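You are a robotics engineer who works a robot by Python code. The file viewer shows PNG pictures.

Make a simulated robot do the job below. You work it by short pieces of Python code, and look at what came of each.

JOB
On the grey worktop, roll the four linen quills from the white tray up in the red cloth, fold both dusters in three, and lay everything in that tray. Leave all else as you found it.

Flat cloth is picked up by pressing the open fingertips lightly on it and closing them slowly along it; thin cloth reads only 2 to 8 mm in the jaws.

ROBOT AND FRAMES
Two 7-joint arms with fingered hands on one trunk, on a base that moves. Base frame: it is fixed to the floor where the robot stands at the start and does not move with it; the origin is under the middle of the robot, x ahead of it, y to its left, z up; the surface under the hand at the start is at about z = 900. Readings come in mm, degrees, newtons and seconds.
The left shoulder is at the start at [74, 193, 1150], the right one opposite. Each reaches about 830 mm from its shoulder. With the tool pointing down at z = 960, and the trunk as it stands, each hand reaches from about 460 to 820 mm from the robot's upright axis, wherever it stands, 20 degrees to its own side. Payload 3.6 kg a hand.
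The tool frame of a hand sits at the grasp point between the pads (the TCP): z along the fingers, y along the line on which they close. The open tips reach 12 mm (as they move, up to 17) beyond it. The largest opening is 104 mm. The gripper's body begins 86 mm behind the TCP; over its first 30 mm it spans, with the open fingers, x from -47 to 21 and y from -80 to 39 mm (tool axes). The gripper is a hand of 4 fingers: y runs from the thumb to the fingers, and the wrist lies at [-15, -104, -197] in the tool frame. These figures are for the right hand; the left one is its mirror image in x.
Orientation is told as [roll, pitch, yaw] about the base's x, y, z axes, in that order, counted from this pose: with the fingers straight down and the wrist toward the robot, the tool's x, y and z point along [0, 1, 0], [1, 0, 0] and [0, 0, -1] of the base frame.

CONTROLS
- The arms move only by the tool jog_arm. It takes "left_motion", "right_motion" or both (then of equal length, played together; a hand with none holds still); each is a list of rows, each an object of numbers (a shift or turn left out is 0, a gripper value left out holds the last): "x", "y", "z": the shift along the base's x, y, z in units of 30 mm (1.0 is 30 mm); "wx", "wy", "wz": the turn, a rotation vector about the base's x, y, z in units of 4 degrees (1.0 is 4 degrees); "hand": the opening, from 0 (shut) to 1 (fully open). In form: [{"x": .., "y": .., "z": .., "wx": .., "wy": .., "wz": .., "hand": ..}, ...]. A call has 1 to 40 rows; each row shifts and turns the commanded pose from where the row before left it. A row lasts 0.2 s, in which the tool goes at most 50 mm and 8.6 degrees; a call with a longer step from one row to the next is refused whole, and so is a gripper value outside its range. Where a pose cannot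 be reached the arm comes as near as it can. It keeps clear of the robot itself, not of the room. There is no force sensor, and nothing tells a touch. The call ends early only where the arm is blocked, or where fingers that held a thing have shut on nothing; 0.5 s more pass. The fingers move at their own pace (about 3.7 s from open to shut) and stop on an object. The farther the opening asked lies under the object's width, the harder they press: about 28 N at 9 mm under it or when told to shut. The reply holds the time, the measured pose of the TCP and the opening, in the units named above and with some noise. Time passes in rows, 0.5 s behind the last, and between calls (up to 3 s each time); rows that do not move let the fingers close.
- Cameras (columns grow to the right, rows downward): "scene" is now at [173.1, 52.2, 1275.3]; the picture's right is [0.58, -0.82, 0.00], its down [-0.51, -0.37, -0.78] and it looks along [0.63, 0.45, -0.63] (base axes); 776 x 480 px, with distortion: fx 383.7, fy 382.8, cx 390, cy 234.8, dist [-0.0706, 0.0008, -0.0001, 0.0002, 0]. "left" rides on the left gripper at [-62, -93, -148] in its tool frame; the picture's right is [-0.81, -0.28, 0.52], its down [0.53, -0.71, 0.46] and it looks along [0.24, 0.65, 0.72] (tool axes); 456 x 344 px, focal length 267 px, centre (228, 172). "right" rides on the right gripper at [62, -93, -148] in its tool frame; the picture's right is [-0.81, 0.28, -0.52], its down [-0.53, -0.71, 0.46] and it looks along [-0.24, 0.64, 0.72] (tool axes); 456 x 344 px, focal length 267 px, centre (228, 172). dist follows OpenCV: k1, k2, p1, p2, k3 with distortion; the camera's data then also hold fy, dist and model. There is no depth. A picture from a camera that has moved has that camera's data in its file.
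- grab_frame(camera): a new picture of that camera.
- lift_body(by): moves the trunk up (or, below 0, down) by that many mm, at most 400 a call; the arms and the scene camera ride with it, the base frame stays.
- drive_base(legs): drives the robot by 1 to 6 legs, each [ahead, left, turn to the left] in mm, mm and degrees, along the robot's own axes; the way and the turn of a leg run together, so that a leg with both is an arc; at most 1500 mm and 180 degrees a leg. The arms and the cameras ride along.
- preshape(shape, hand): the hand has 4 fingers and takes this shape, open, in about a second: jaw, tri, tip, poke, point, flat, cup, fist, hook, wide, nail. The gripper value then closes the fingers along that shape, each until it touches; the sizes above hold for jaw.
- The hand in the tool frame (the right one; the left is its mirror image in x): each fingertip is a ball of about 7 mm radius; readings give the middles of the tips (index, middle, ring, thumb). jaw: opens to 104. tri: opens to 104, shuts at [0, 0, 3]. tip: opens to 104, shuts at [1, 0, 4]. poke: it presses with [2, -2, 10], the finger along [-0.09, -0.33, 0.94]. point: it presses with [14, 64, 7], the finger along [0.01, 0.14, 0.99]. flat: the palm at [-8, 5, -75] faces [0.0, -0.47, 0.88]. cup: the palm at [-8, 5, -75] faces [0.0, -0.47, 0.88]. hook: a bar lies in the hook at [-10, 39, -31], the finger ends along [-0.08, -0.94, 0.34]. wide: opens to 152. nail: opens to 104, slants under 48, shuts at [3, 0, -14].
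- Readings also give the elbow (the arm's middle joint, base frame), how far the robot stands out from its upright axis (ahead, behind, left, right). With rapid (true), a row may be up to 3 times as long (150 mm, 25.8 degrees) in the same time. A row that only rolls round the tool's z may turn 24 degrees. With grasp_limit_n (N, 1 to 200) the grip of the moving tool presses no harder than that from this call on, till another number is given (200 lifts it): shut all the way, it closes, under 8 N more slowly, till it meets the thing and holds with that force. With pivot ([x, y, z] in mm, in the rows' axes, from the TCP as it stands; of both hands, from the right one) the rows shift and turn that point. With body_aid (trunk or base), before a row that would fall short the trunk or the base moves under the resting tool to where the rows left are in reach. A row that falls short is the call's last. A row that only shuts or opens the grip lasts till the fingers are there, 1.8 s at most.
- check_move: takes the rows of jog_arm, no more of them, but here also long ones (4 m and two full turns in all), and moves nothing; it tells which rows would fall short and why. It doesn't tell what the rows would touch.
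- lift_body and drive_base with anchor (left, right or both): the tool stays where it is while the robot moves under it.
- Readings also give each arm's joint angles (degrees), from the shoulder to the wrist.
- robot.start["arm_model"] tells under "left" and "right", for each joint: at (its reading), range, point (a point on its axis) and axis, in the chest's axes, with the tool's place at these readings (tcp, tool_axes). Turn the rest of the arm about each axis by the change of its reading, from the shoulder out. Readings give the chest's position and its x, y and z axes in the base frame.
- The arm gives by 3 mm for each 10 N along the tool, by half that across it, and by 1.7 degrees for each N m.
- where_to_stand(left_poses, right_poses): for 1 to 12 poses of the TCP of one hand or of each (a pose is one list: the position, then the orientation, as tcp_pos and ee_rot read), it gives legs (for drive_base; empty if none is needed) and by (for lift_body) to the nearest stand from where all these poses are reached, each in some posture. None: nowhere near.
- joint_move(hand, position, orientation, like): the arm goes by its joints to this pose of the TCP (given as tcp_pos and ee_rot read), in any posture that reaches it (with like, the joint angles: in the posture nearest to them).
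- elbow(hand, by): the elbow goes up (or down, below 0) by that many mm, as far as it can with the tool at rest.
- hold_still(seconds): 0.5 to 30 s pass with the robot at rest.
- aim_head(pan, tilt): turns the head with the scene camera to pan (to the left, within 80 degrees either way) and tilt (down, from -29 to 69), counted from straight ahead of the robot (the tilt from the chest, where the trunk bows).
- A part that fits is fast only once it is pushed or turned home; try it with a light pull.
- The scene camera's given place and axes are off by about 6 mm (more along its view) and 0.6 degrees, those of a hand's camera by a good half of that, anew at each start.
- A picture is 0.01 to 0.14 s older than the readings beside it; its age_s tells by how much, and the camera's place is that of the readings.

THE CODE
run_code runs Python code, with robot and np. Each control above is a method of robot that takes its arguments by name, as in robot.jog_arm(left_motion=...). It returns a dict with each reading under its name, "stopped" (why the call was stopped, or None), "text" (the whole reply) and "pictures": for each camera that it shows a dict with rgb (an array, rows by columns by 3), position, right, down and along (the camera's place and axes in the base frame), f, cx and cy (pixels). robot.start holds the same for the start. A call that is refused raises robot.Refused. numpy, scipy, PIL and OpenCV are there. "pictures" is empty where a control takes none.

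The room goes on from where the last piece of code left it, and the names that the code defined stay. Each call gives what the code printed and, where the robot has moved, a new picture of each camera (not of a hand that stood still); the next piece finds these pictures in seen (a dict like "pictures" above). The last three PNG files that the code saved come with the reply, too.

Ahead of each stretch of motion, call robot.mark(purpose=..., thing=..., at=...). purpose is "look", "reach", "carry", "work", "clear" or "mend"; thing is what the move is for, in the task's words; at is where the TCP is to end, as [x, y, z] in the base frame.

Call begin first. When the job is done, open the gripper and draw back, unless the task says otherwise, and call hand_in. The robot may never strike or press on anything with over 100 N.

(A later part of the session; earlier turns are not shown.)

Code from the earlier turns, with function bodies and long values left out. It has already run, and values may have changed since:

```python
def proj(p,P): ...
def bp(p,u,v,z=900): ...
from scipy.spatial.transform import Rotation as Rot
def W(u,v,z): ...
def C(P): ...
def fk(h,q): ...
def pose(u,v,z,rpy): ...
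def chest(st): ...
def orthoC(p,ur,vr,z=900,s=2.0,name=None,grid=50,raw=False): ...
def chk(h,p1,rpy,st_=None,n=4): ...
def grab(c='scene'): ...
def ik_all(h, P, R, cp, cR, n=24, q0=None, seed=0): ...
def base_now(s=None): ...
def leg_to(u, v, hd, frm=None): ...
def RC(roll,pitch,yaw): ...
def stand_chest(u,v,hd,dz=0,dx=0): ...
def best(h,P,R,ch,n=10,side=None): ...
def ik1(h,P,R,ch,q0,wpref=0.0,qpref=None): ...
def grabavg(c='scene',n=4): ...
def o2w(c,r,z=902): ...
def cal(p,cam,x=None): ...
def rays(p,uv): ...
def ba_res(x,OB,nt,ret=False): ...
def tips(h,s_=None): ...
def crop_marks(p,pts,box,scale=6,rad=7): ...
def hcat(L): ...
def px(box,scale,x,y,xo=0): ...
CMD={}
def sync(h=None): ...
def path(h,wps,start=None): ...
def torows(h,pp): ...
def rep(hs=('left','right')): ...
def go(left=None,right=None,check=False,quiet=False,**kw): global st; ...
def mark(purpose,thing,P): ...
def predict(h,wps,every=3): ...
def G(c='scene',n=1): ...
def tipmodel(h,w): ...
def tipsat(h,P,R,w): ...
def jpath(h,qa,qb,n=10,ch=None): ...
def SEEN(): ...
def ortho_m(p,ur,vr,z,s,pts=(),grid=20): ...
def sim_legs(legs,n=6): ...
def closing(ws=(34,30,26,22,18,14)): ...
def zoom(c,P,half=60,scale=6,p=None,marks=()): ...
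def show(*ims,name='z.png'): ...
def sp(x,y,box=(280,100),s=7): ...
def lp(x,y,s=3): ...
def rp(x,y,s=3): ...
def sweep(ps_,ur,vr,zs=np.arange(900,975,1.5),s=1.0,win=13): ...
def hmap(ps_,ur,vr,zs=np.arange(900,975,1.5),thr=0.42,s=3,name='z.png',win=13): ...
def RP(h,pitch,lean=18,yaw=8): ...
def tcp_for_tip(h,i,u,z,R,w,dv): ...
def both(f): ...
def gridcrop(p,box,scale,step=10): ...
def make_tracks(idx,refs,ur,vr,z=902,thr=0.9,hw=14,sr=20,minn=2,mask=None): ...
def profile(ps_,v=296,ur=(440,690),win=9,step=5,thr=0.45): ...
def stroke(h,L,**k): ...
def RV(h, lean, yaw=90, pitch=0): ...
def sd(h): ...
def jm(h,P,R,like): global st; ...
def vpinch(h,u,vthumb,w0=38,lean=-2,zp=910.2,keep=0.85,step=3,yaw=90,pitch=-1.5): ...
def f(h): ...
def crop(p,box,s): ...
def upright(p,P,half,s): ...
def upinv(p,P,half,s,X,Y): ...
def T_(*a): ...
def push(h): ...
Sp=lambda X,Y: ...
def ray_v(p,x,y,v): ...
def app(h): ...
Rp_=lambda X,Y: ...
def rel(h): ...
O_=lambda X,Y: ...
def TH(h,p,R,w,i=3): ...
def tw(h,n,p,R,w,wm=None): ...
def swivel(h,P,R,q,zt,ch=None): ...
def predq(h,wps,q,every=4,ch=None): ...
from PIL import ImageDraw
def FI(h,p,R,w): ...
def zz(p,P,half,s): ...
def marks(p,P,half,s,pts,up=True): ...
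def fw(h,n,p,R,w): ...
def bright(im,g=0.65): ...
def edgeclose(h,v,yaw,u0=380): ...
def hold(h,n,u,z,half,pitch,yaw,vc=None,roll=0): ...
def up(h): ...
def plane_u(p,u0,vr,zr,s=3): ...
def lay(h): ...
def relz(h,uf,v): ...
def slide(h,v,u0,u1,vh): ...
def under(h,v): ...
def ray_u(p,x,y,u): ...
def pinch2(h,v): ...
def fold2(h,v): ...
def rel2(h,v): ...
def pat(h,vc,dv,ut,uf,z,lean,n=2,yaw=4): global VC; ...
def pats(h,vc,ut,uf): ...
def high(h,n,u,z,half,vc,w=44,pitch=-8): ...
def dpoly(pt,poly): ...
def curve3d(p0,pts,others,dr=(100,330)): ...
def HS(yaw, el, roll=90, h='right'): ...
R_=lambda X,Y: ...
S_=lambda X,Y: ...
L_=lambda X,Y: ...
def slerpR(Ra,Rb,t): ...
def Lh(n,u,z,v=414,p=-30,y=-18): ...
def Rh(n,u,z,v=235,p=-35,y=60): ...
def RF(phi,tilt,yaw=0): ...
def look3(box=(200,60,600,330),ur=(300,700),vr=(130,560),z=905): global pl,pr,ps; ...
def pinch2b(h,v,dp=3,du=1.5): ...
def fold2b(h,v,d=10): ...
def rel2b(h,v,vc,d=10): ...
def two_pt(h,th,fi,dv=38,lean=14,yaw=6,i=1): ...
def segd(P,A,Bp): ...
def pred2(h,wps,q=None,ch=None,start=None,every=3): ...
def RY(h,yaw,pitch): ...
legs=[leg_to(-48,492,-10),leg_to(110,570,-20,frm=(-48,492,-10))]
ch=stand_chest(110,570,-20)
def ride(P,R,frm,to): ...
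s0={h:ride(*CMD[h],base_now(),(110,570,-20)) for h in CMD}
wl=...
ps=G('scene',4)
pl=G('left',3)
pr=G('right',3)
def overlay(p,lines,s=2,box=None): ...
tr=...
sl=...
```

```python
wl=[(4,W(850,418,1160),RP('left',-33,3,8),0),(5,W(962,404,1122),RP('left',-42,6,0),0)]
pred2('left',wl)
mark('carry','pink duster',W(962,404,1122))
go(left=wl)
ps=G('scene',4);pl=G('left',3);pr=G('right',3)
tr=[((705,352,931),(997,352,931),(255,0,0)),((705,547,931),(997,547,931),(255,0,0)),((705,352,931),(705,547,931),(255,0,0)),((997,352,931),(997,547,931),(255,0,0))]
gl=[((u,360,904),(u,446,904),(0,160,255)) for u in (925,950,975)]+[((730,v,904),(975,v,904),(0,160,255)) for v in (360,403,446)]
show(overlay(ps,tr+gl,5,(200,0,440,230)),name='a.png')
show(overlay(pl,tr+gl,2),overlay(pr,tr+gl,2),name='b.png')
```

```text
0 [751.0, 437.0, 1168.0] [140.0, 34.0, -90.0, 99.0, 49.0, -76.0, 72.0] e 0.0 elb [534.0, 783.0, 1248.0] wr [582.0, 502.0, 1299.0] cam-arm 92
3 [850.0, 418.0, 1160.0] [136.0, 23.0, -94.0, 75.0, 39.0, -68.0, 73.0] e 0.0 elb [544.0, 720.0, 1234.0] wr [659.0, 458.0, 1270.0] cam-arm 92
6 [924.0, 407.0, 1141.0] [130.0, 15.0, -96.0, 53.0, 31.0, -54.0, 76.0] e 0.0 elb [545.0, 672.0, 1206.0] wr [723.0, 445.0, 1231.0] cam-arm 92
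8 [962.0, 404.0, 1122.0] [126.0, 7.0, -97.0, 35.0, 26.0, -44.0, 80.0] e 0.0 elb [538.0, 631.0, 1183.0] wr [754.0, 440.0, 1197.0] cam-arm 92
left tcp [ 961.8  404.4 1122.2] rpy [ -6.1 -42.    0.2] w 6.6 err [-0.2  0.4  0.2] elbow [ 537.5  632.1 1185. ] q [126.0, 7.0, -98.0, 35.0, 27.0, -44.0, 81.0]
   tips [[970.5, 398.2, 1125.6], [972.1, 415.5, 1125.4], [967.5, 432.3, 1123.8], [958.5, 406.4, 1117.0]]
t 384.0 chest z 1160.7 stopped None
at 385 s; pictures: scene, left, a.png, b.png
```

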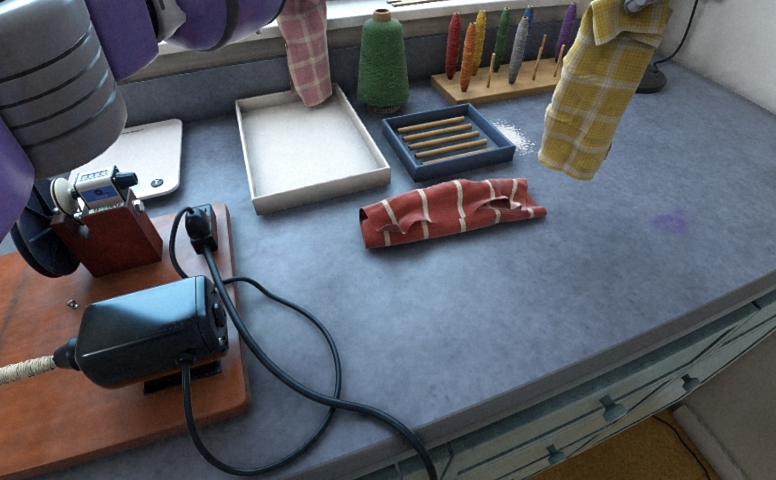

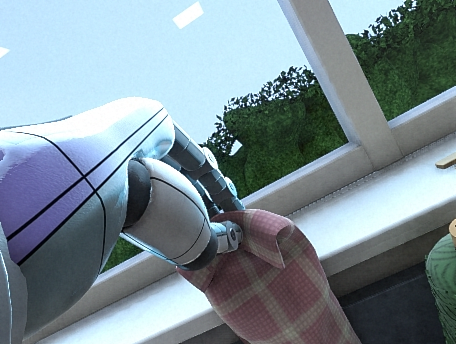

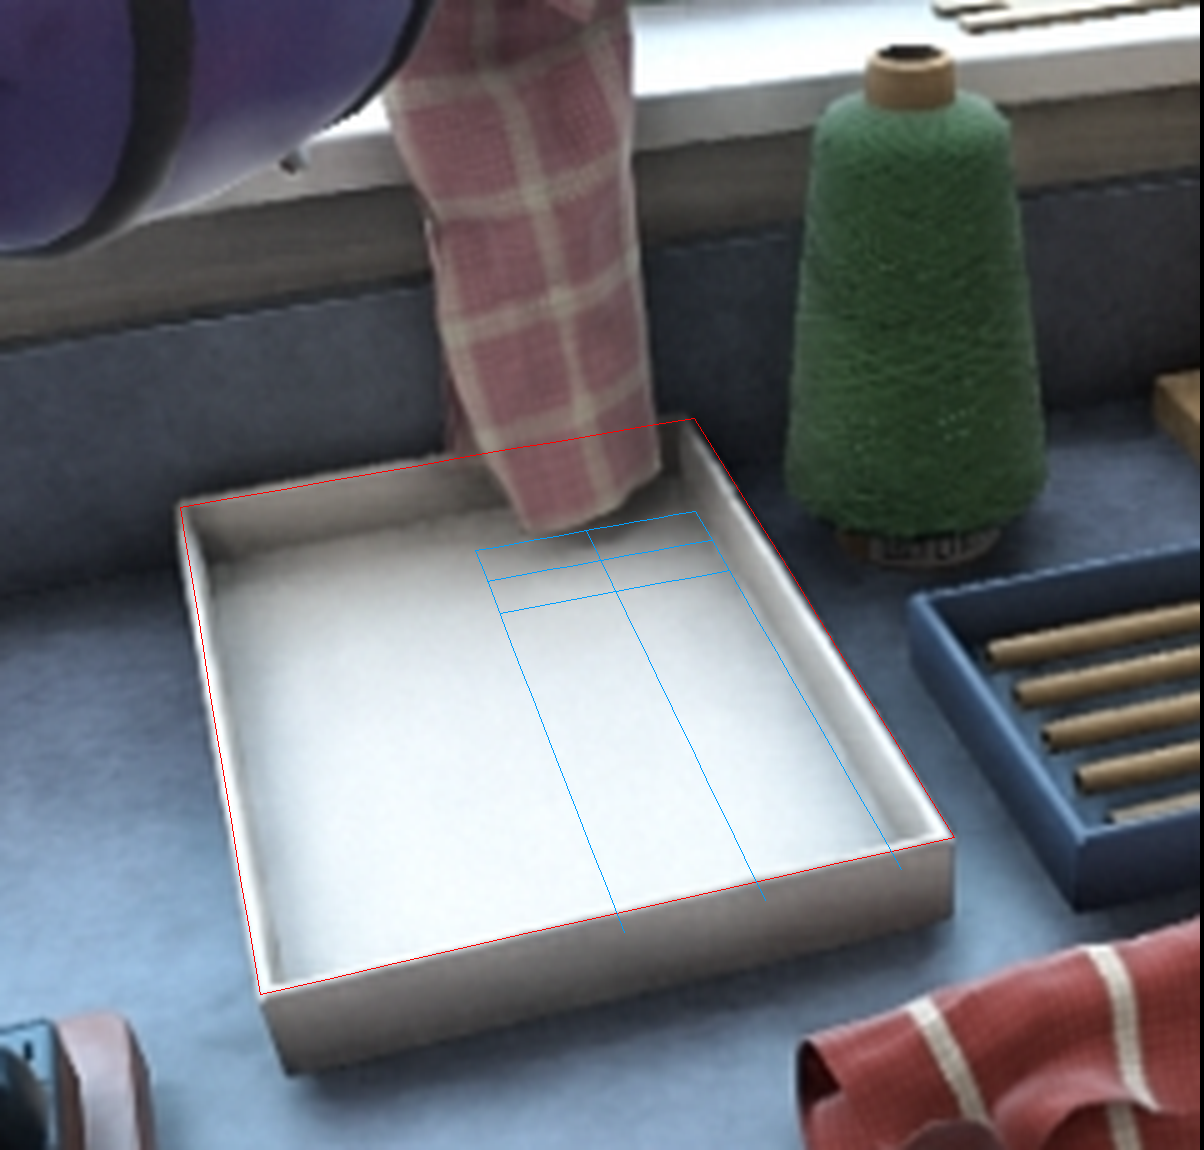

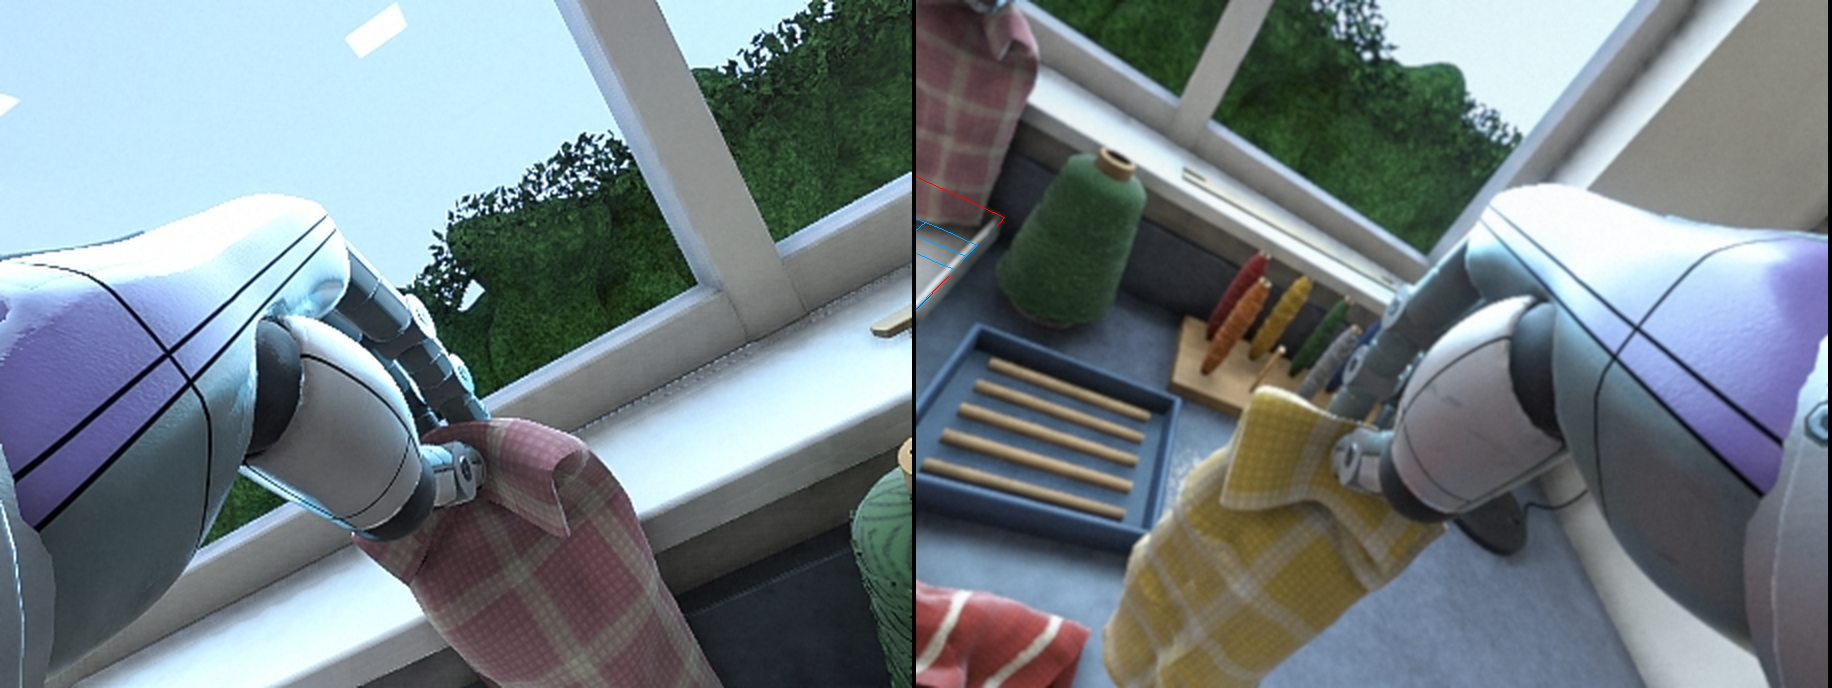

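```python
print(T_((ps,331.7,93.1),(pr,32.5,111.5)),T_((ps,321.5,101.9),(pr,19,111.5)))
for xy in ((288.5,90.5),(305.5,105.3),(331.7,93.1)):
    print(xy,[C(bp(ps,*xy,z)).round().tolist() for z in (930,940,950)])
show(bright(np.array(crop(ps,(265,0,350,125),9)),1.5),bright(np.array(crop(pr,(0,0,85,125),9)),1.5),name='a.png')
```

```text
(array([997.4, 367.2, 913.3]), array([[-0.1, -0.1],
       [-0. ,  0.1]])) (array([1004. ,  388.6,  895.8]), array([[-0.1, -0.3],
       [-0. ,  0.3]]))
(288.5, 90.5) [[1004.0, 448.0, 930.0], [982.0, 450.0, 940.0], [960.0, 452.0, 950.0]]
(305.5, 105.3) [[933.0, 429.0, 930.0], [914.0, 432.0, 940.0], [894.0, 434.0, 950.0]]
(331.7, 93.1) [[962.0, 374.0, 930.0], [942.0, 378.0, 940.0], [921.0, 382.0, 950.0]]
at 385 s; pictures: a.png
```

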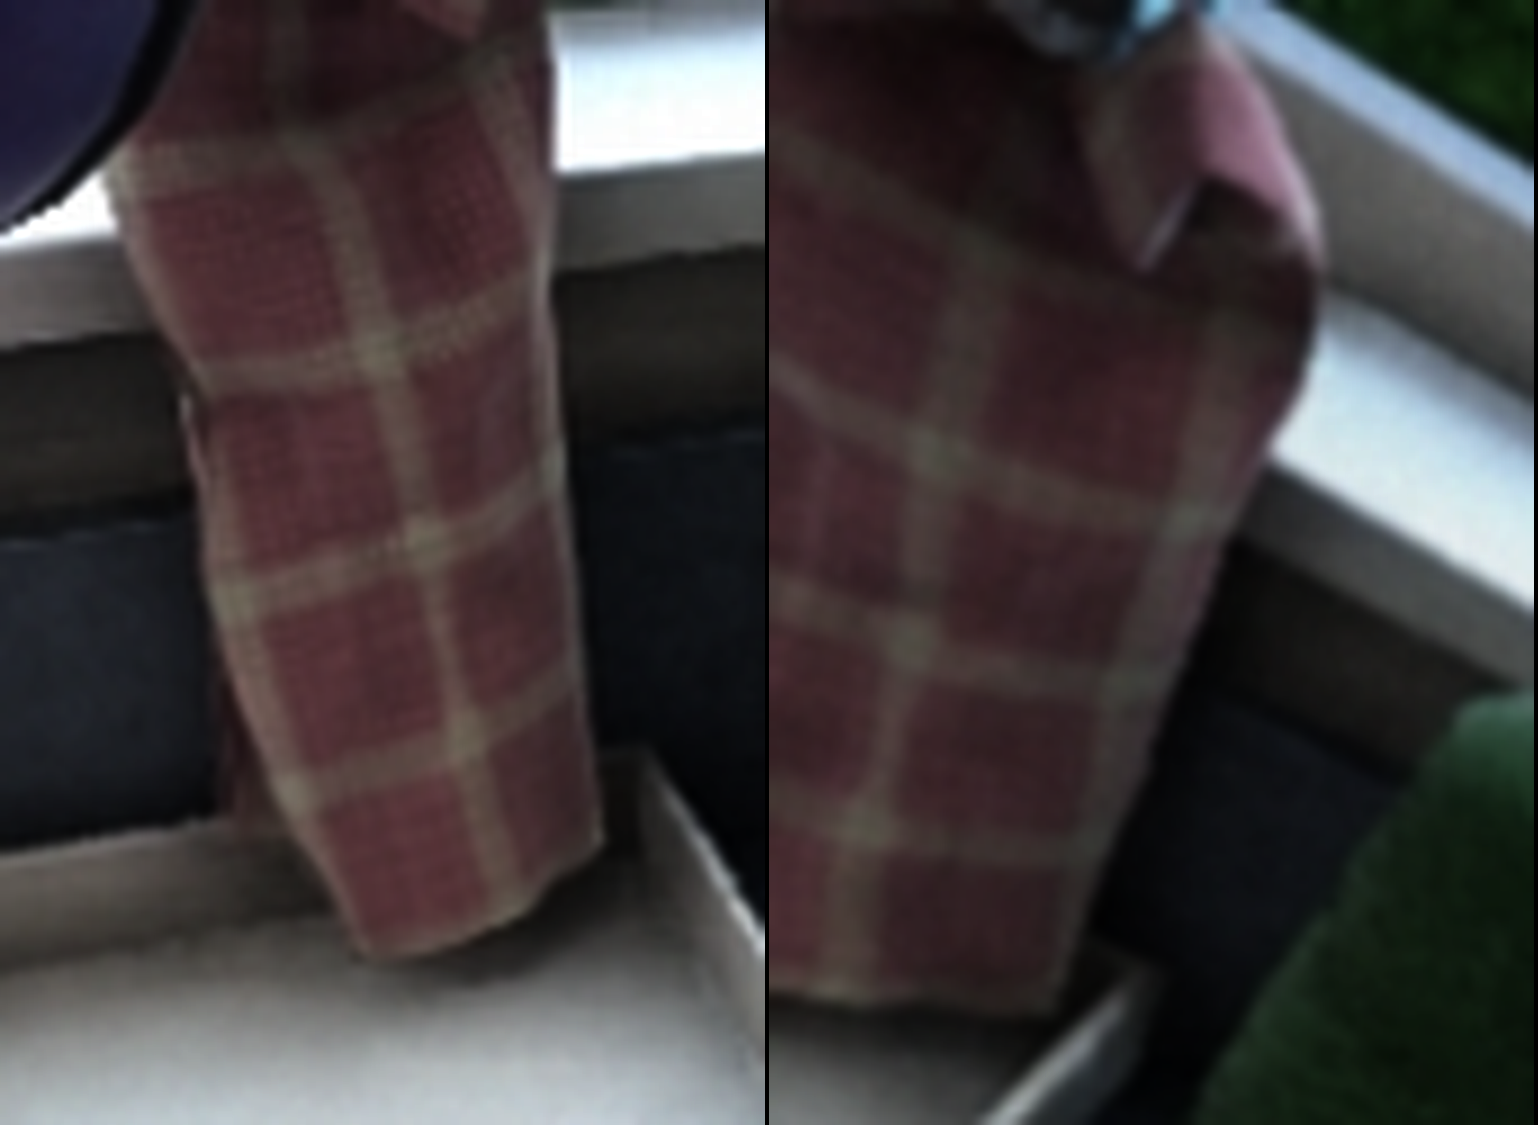

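```python
wl=[(3,W(952,403,1096),RP('left',-42,5,0),0),(3,W(922,403,1068),RP('left',-40,3,0),0),(3,W(900,403,1030),RP('left',-34,1,0),0)]
mark('carry','pink duster',W(786,403,918))
go(left=wl)
def lookT(box=(200,0,440,230)):
    global ps,pl,pr
    ps=G('scene',4);pl=G('left',3);pr=G('right',3)
    show(overlay(ps,tr+gl,5,box),name='a.png')
    show(overlay(pl,tr+gl,2),overlay(pr,tr+gl,2),name='b.png')
lookT()
```

```text
left tcp [ 899.8  402.8 1029.8] rpy [ -1.  -33.9   0. ] w 6.3 err [-0.2 -0.2 -0.2] elbow [ 547.7  663.7 1165. ] q [123.0, 13.0, -101.0, 57.0, 26.0, -62.0, 88.0]
   tips [[909.1, 396.8, 1031.5], [909.9, 414.3, 1032.4], [904.4, 430.8, 1032.7], [894.4, 404.8, 1024.7]]
t 387.2 chest z 1162.3 stopped None
at 387 s; pictures: scene, left, a.png, b.png
```

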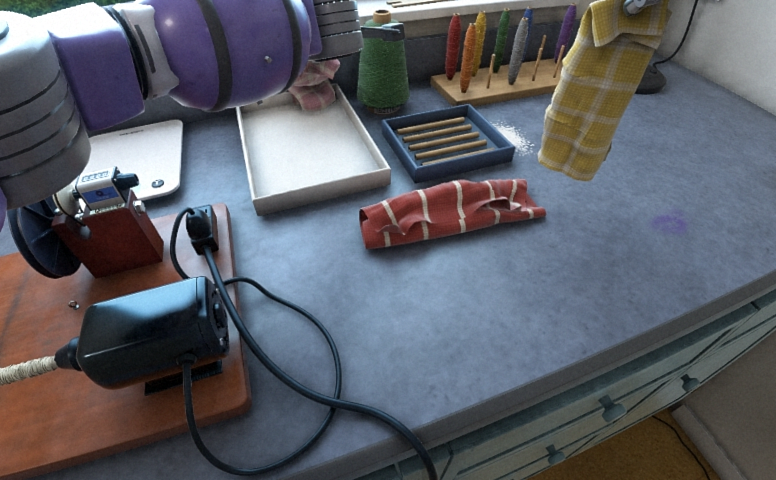

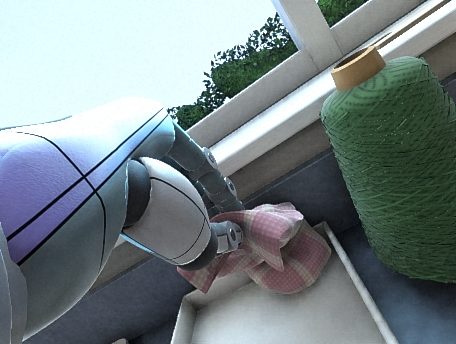

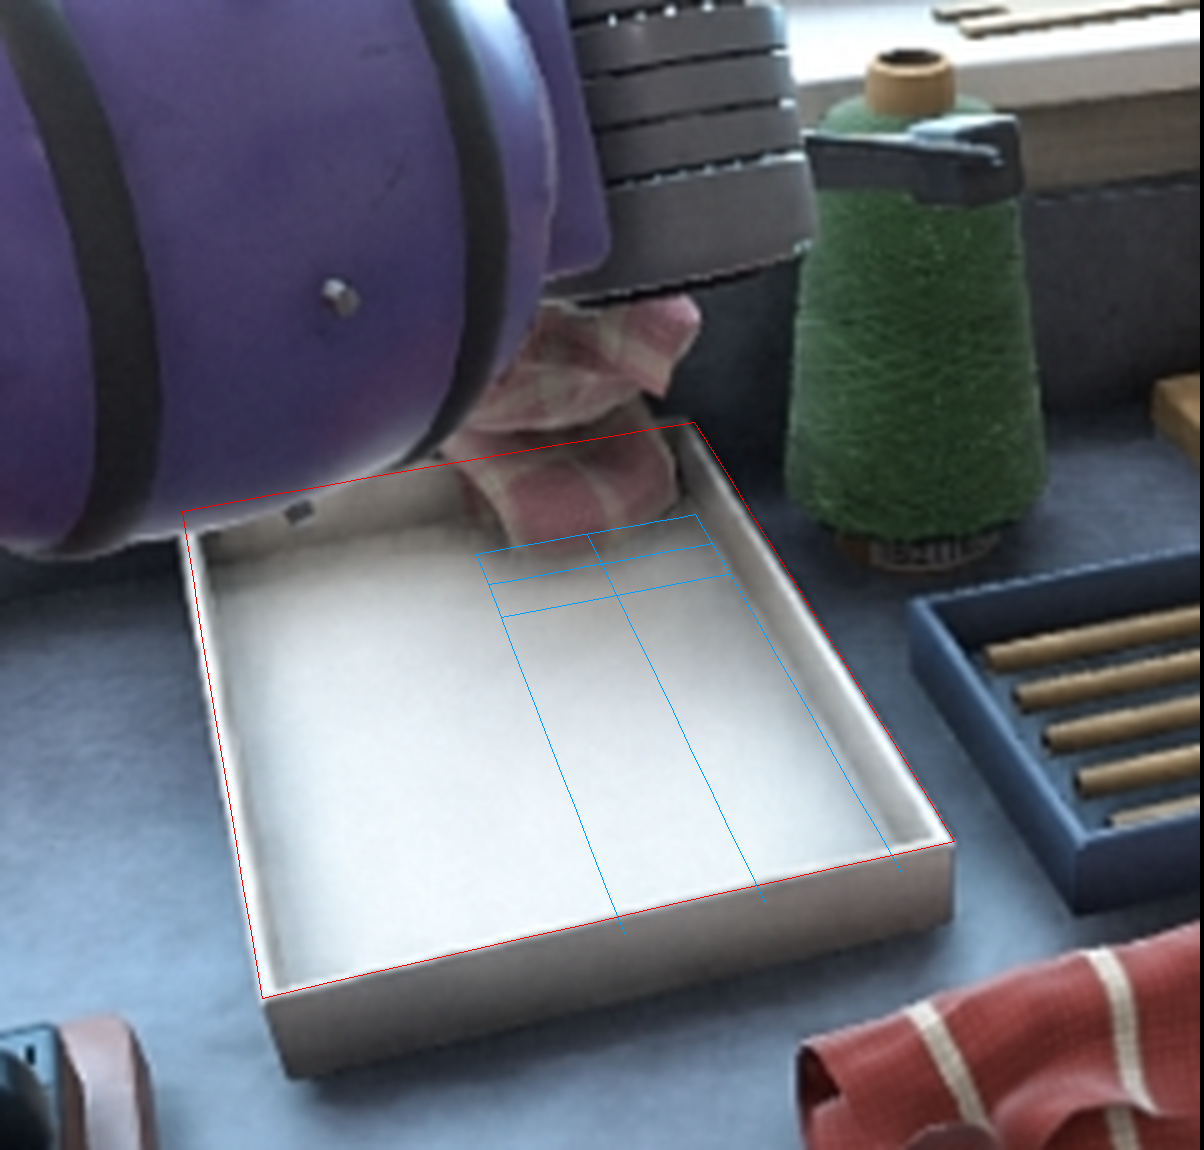

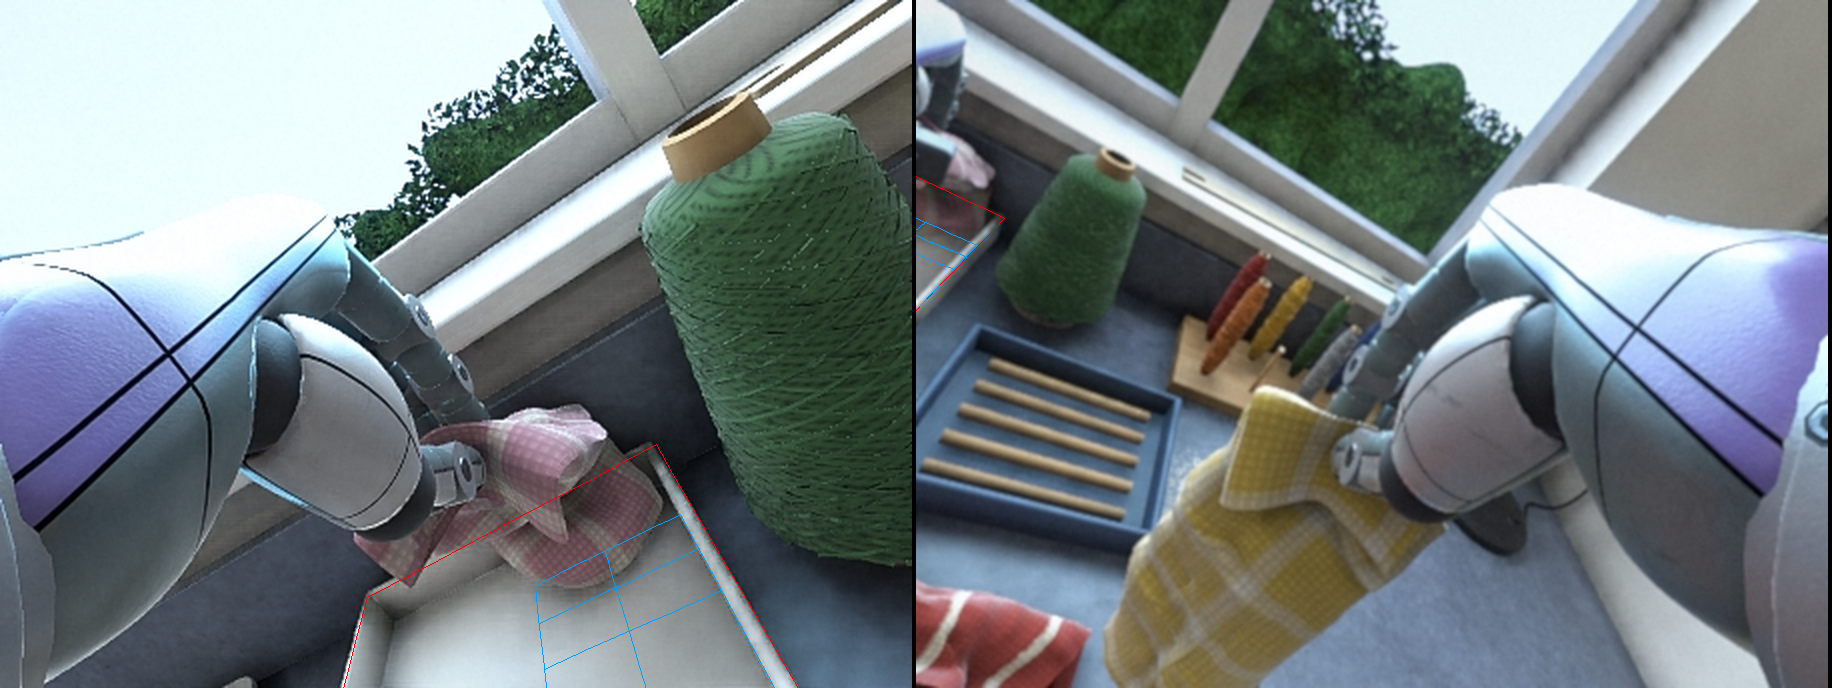

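```python
show(bright(np.array(crop(ps,(270,45,355,125),9)),1.6),bright(np.array(crop(pl,(165,185,345,310),5)),1.6),name='a.png')
show(bright(np.array(crop(pr,(0,50,70,130),9)),1.6),name='b.png')
print(T_((ps,200+612/5-.5,532/5-.5),(pl,632/2,556/2)))
```

```text
(array([965.2, 392.7, 905.3]), array([[ 1.4,  1.1],
       [-3.4, -1.5]]))
at 387 s; pictures: a.png, b.png
```

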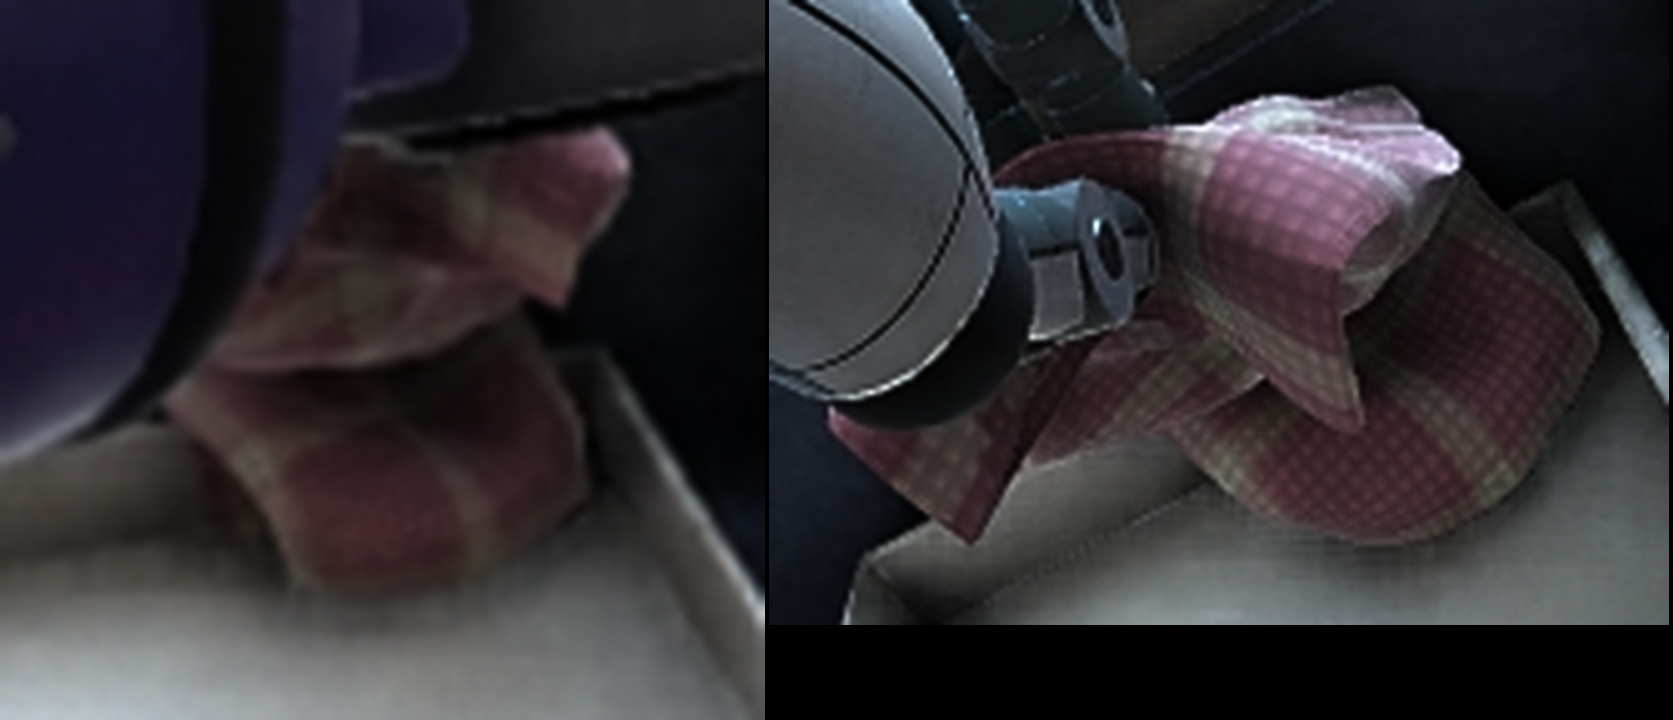

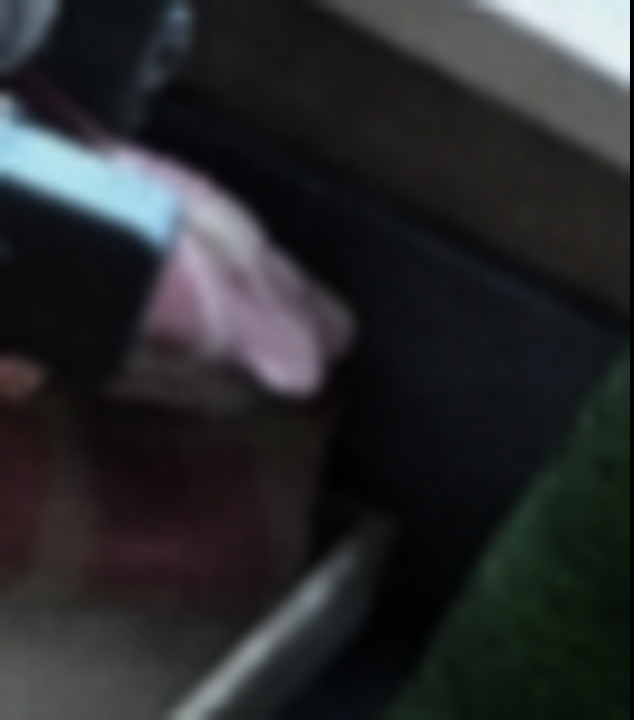

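```python
wl=[(4,W(838,402,1032),RP('left',-30,0,0),0),(3,W(804,402,1000),RP('left',-22,0,0),0),(3,W(783,402,955),RP('left',-11,0,0),0)]
mark('carry','pink duster',W(777,402,918))
go(left=wl)
lookT()
```

```text
left tcp [782.8 401.7 955. ] rpy [  0.  -10.9   0. ] w 6.3 err [-0.2 -0.3  0. ] elbow [ 551.9  690.4 1157. ] q [121.0, 18.0, -97.0, 76.0, 45.0, -77.0, 86.0]
   tips [[792.5, 395.7, 953.4], [793.1, 413.2, 953.6], [788.1, 429.7, 956.3], [775.9, 403.7, 952.4]]
t 389.8 chest z 1161.5 stopped None
at 390 s; pictures: scene, left, a.png, b.png
```

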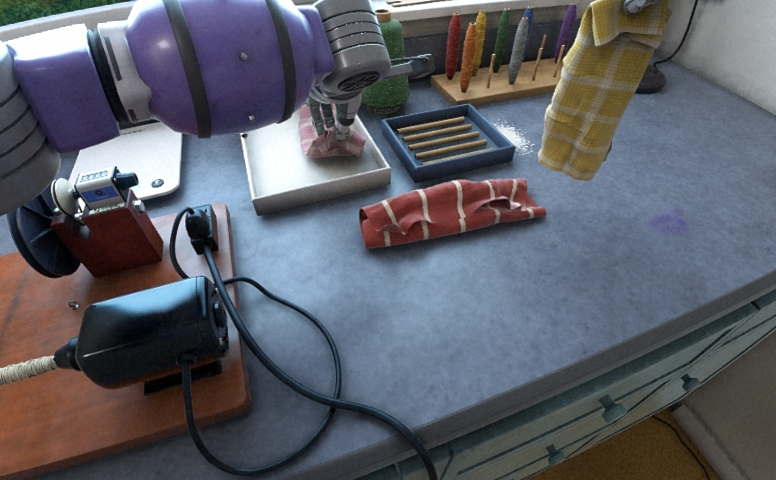

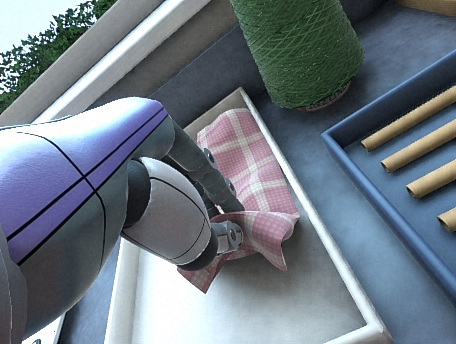

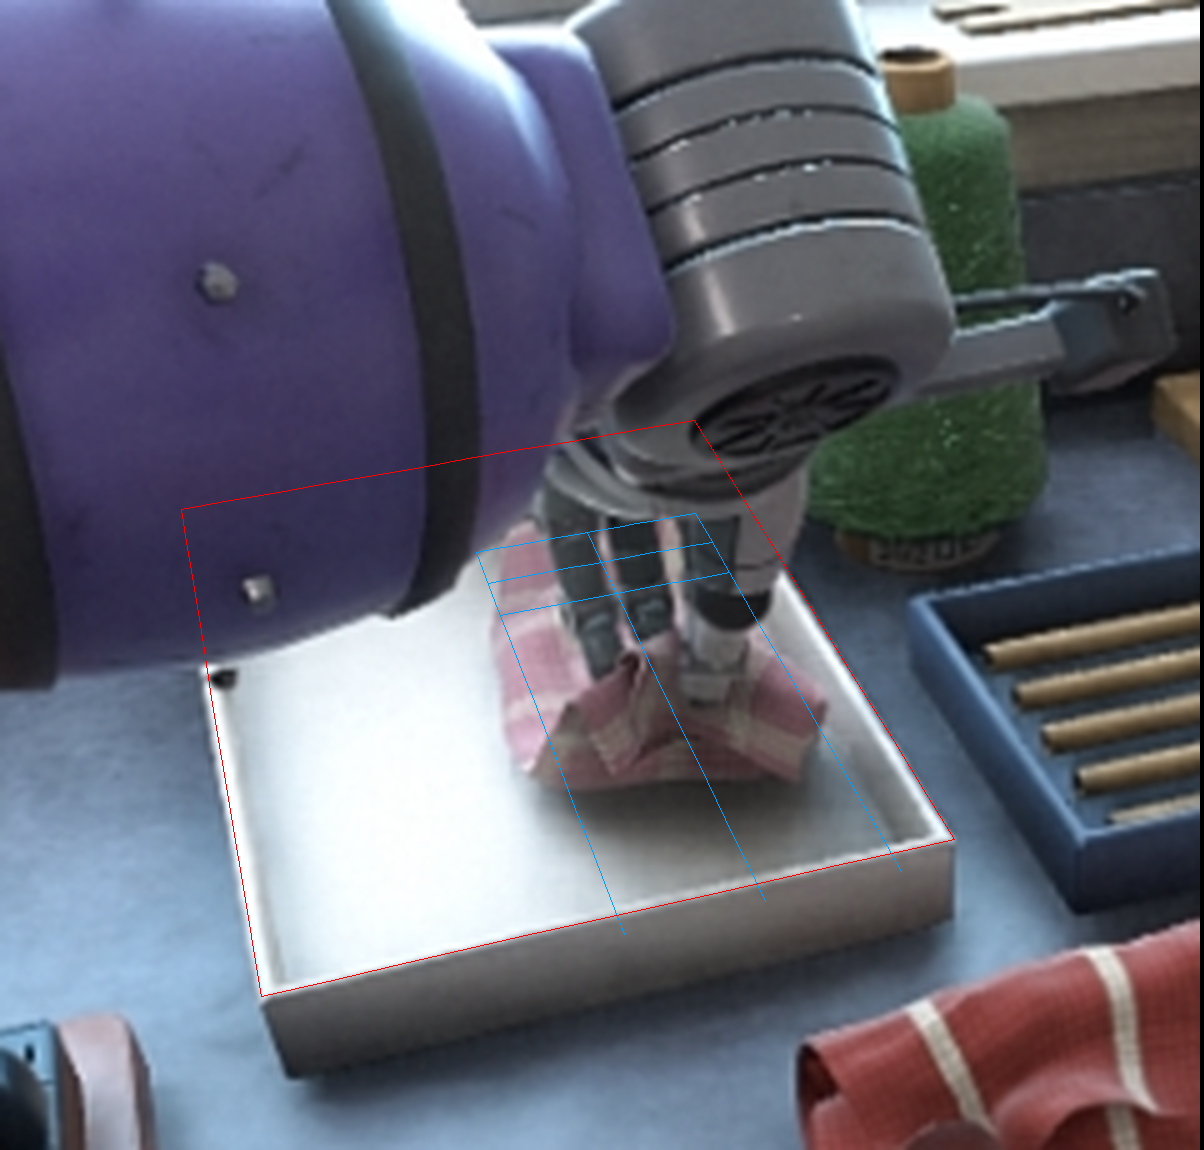

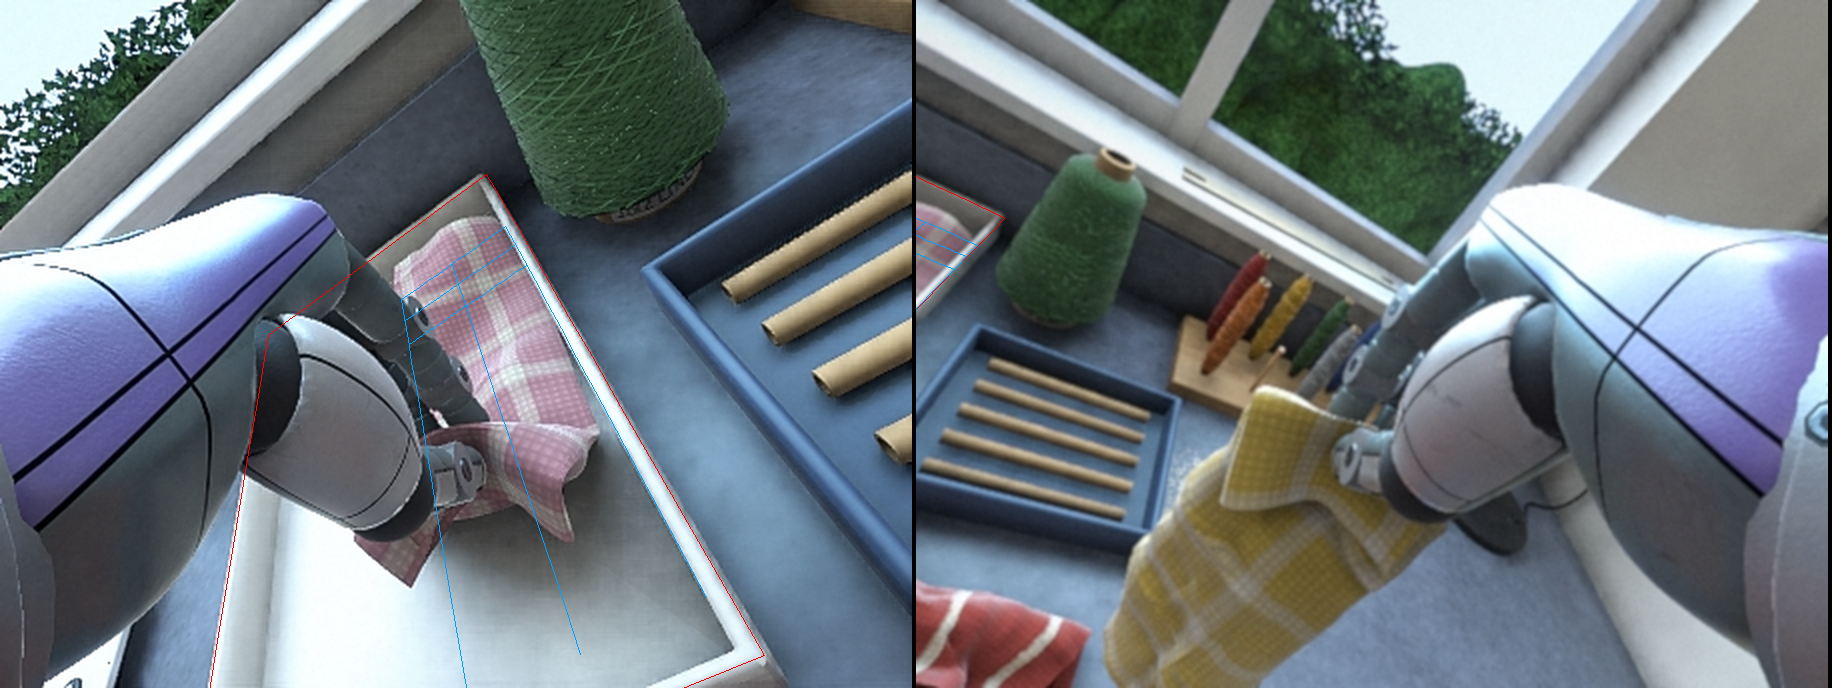

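```python
def spread(h,uf,v,zt,w0=8,w1=42,step=4.3,yaw=0):
    s=1 if h=='left' else -1;R=RP(h,-1.5,1.5,yaw)
    out=[]
    for w in list(np.arange(w0+step,w1,step))+[w1]:
        out.append(fw(h,1,(uf,v,zt),R,float(w)))
    return R,out
R,sp=spread('left',788,404.5,912.6)
wl=[fw('left',2,(788,404.5,928),RP('left',-4,1,0),0),fw('left',2,(788,404.5,913.5),R,8)[:3]+(0,)]+sp+[(1,None,None,42),fw('left',3,(792,406,955),RP('left',-4,1.5,0),42)]
for n,P,R_,w in wl:
    if P is not None: print(round(w),C(P),C(P+tipmodel('left',w)@R_.T)[[1,3]].tolist())
mark('carry','pink duster',W(762,402,916))
go(left=wl)
lookT()
```

```text
0 [780.7 402.1 931.5] [[788.0, 413.0, 927.9], [773.0, 402.0, 928.0]]
0 [777.  402.1 917.4] [[784.1, 413.0, 913.3], [769.1, 402.0, 914.2]]
12 [774.9 402.1 916.6] [[788.1, 413.0, 912.4], [761.1, 401.9, 913.3]]
17 [772.9 402.1 916.6] [[788.1, 412.9, 912.3], [757.0, 401.9, 913.4]]
21 [770.8 402.1 916.7] [[788.1, 412.9, 912.3], [752.8, 401.9, 913.4]]
25 [768.7 402.1 916.7] [[788.1, 412.9, 912.3], [748.7, 401.8, 913.4]]
30 [766.6 402.1 916.7] [[788.1, 412.9, 912.3], [744.6, 401.8, 913.4]]
34 [764.5 402.1 916.8] [[788.2, 412.9, 912.3], [740.4, 401.8, 913.4]]
38 [762.5 402.1 916.8] [[788.2, 412.9, 912.3], [736.3, 401.7, 913.5]]
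42 [760.6 402.1 916.8] [[788.2, 412.8, 912.3], [732.5, 401.7, 913.5]]
42 [764.4 403.6 958. ] [[792.2, 414.3, 954.7], [736.5, 403.2, 953.5]]
left tcp [764.  403.3 958.3] rpy [-1.4 -3.8 -0.2] w 43.2 err [-0.4 -0.2  0.3] elbow [ 553.2  697.3 1160. ] q [121.0, 20.0, -94.0, 77.0, 52.0, -78.0, 82.0]
   tips [[792.0, 397.5, 955.9], [793.1, 413.9, 955.8], [791.4, 431.5, 959.6], [735.4, 403.3, 953.2]]
t 393.9 chest z 1161.6 stopped None
at 394 s; pictures: scene, left, a.png, b.png
```

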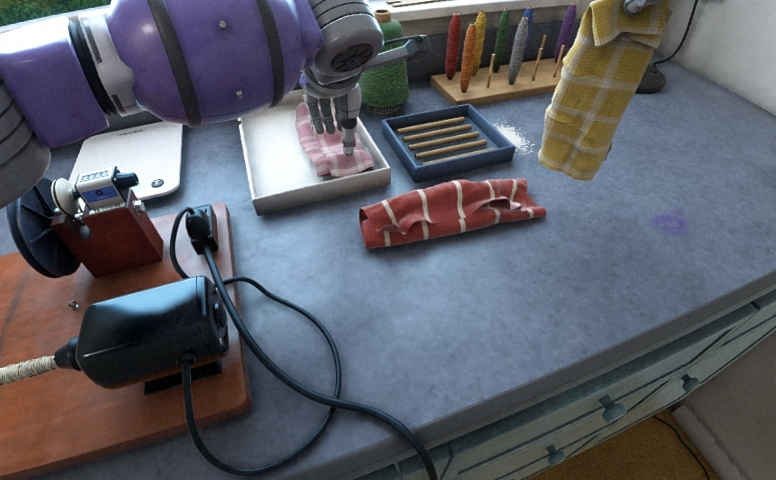

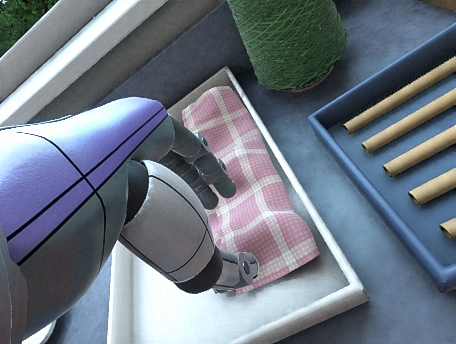

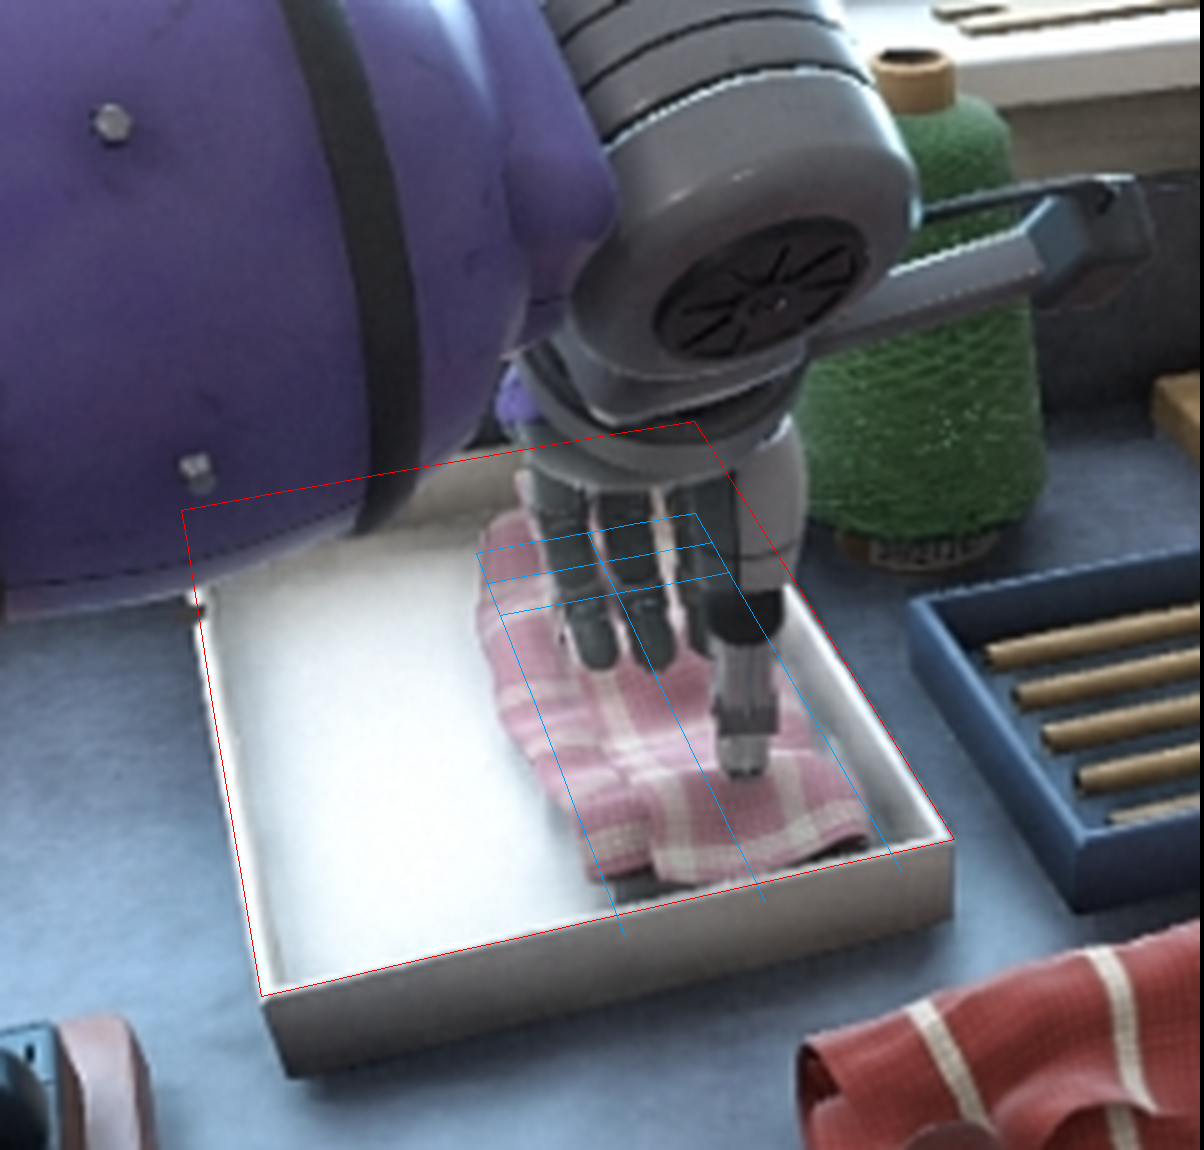

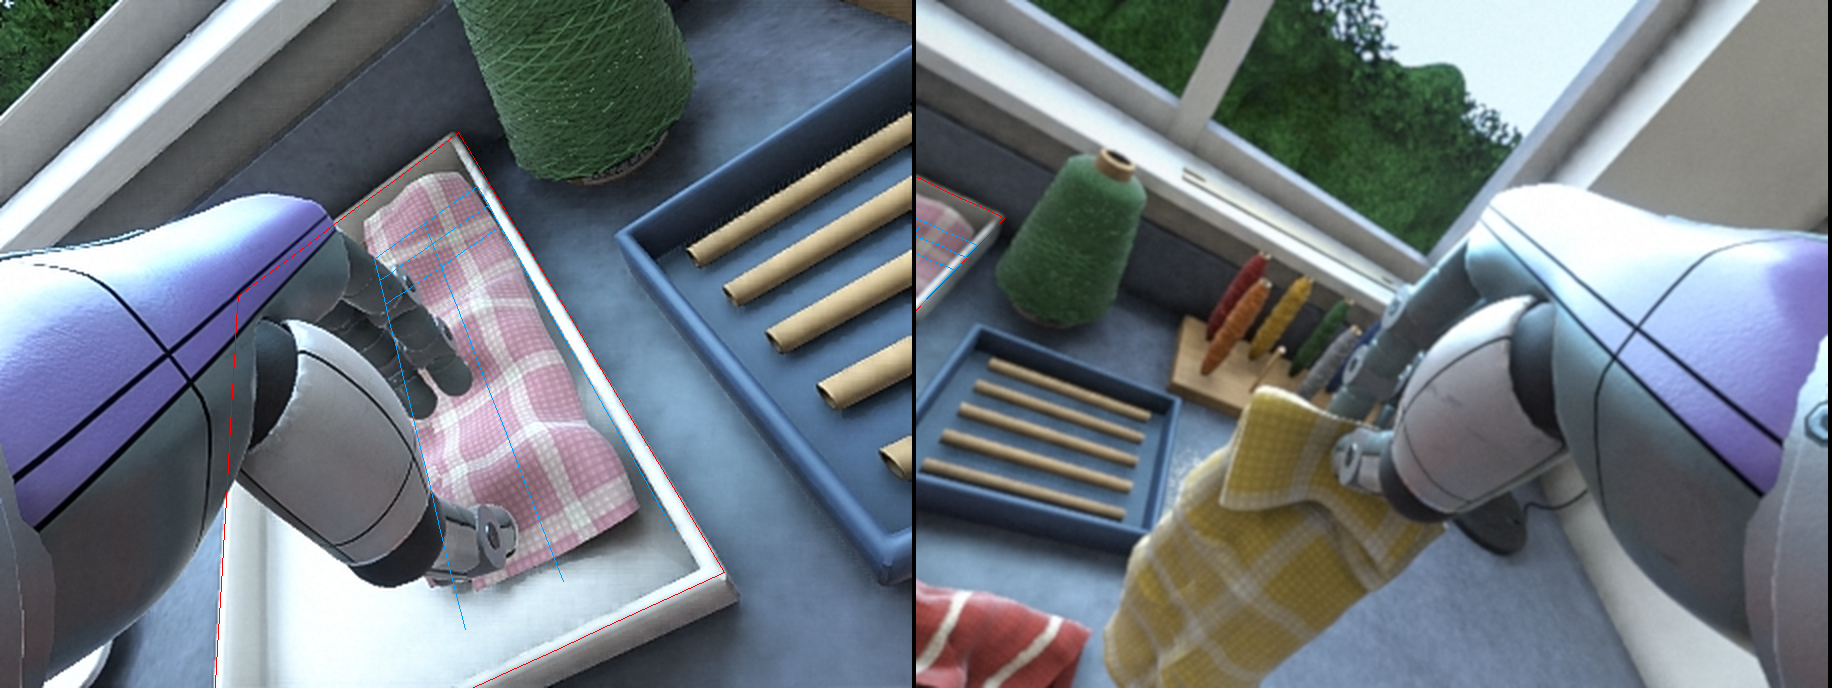

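```python
for xy in ((225,86),(183,112),(318,255),(293,212),(275,175)):
    print(xy,[C(bp(pl,*xy,z)).round().tolist() for z in (910,920,930,940)])
show(bright(np.array(crop(pl,(160,60,340,310),4)),1.2),bright(np.array(crop(pr,(0,80,60,160),12)),1.2),name='a.png')
print(T_((pl,232,104),(pr,22,117)))
```

```text
(225, 86) [[998.0, 371.0, 910.0], [980.0, 370.0, 920.0], [963.0, 368.0, 930.0], [946.0, 367.0, 940.0]]
(183, 112) [[1008.0, 442.0, 910.0], [990.0, 437.0, 920.0], [972.0, 432.0, 930.0], [954.0, 427.0, 940.0]]
(318, 255) [[738.0, 367.0, 910.0], [735.0, 366.0, 920.0], [731.0, 365.0, 930.0], [727.0, 364.0, 940.0]]
(293, 212) [[777.0, 369.0, 910.0], [771.0, 368.0, 920.0], [766.0, 366.0, 930.0], [760.0, 365.0, 940.0]]
(275, 175) [[819.0, 368.0, 910.0], [811.0, 366.0, 920.0], [803.0, 365.0, 930.0], [795.0, 364.0, 940.0]]
(array([978.1, 376. , 899.1]), array([[-2.4, -3. ],
       [-1. ,  2.5]]))
at 394 s; pictures: a.png
```

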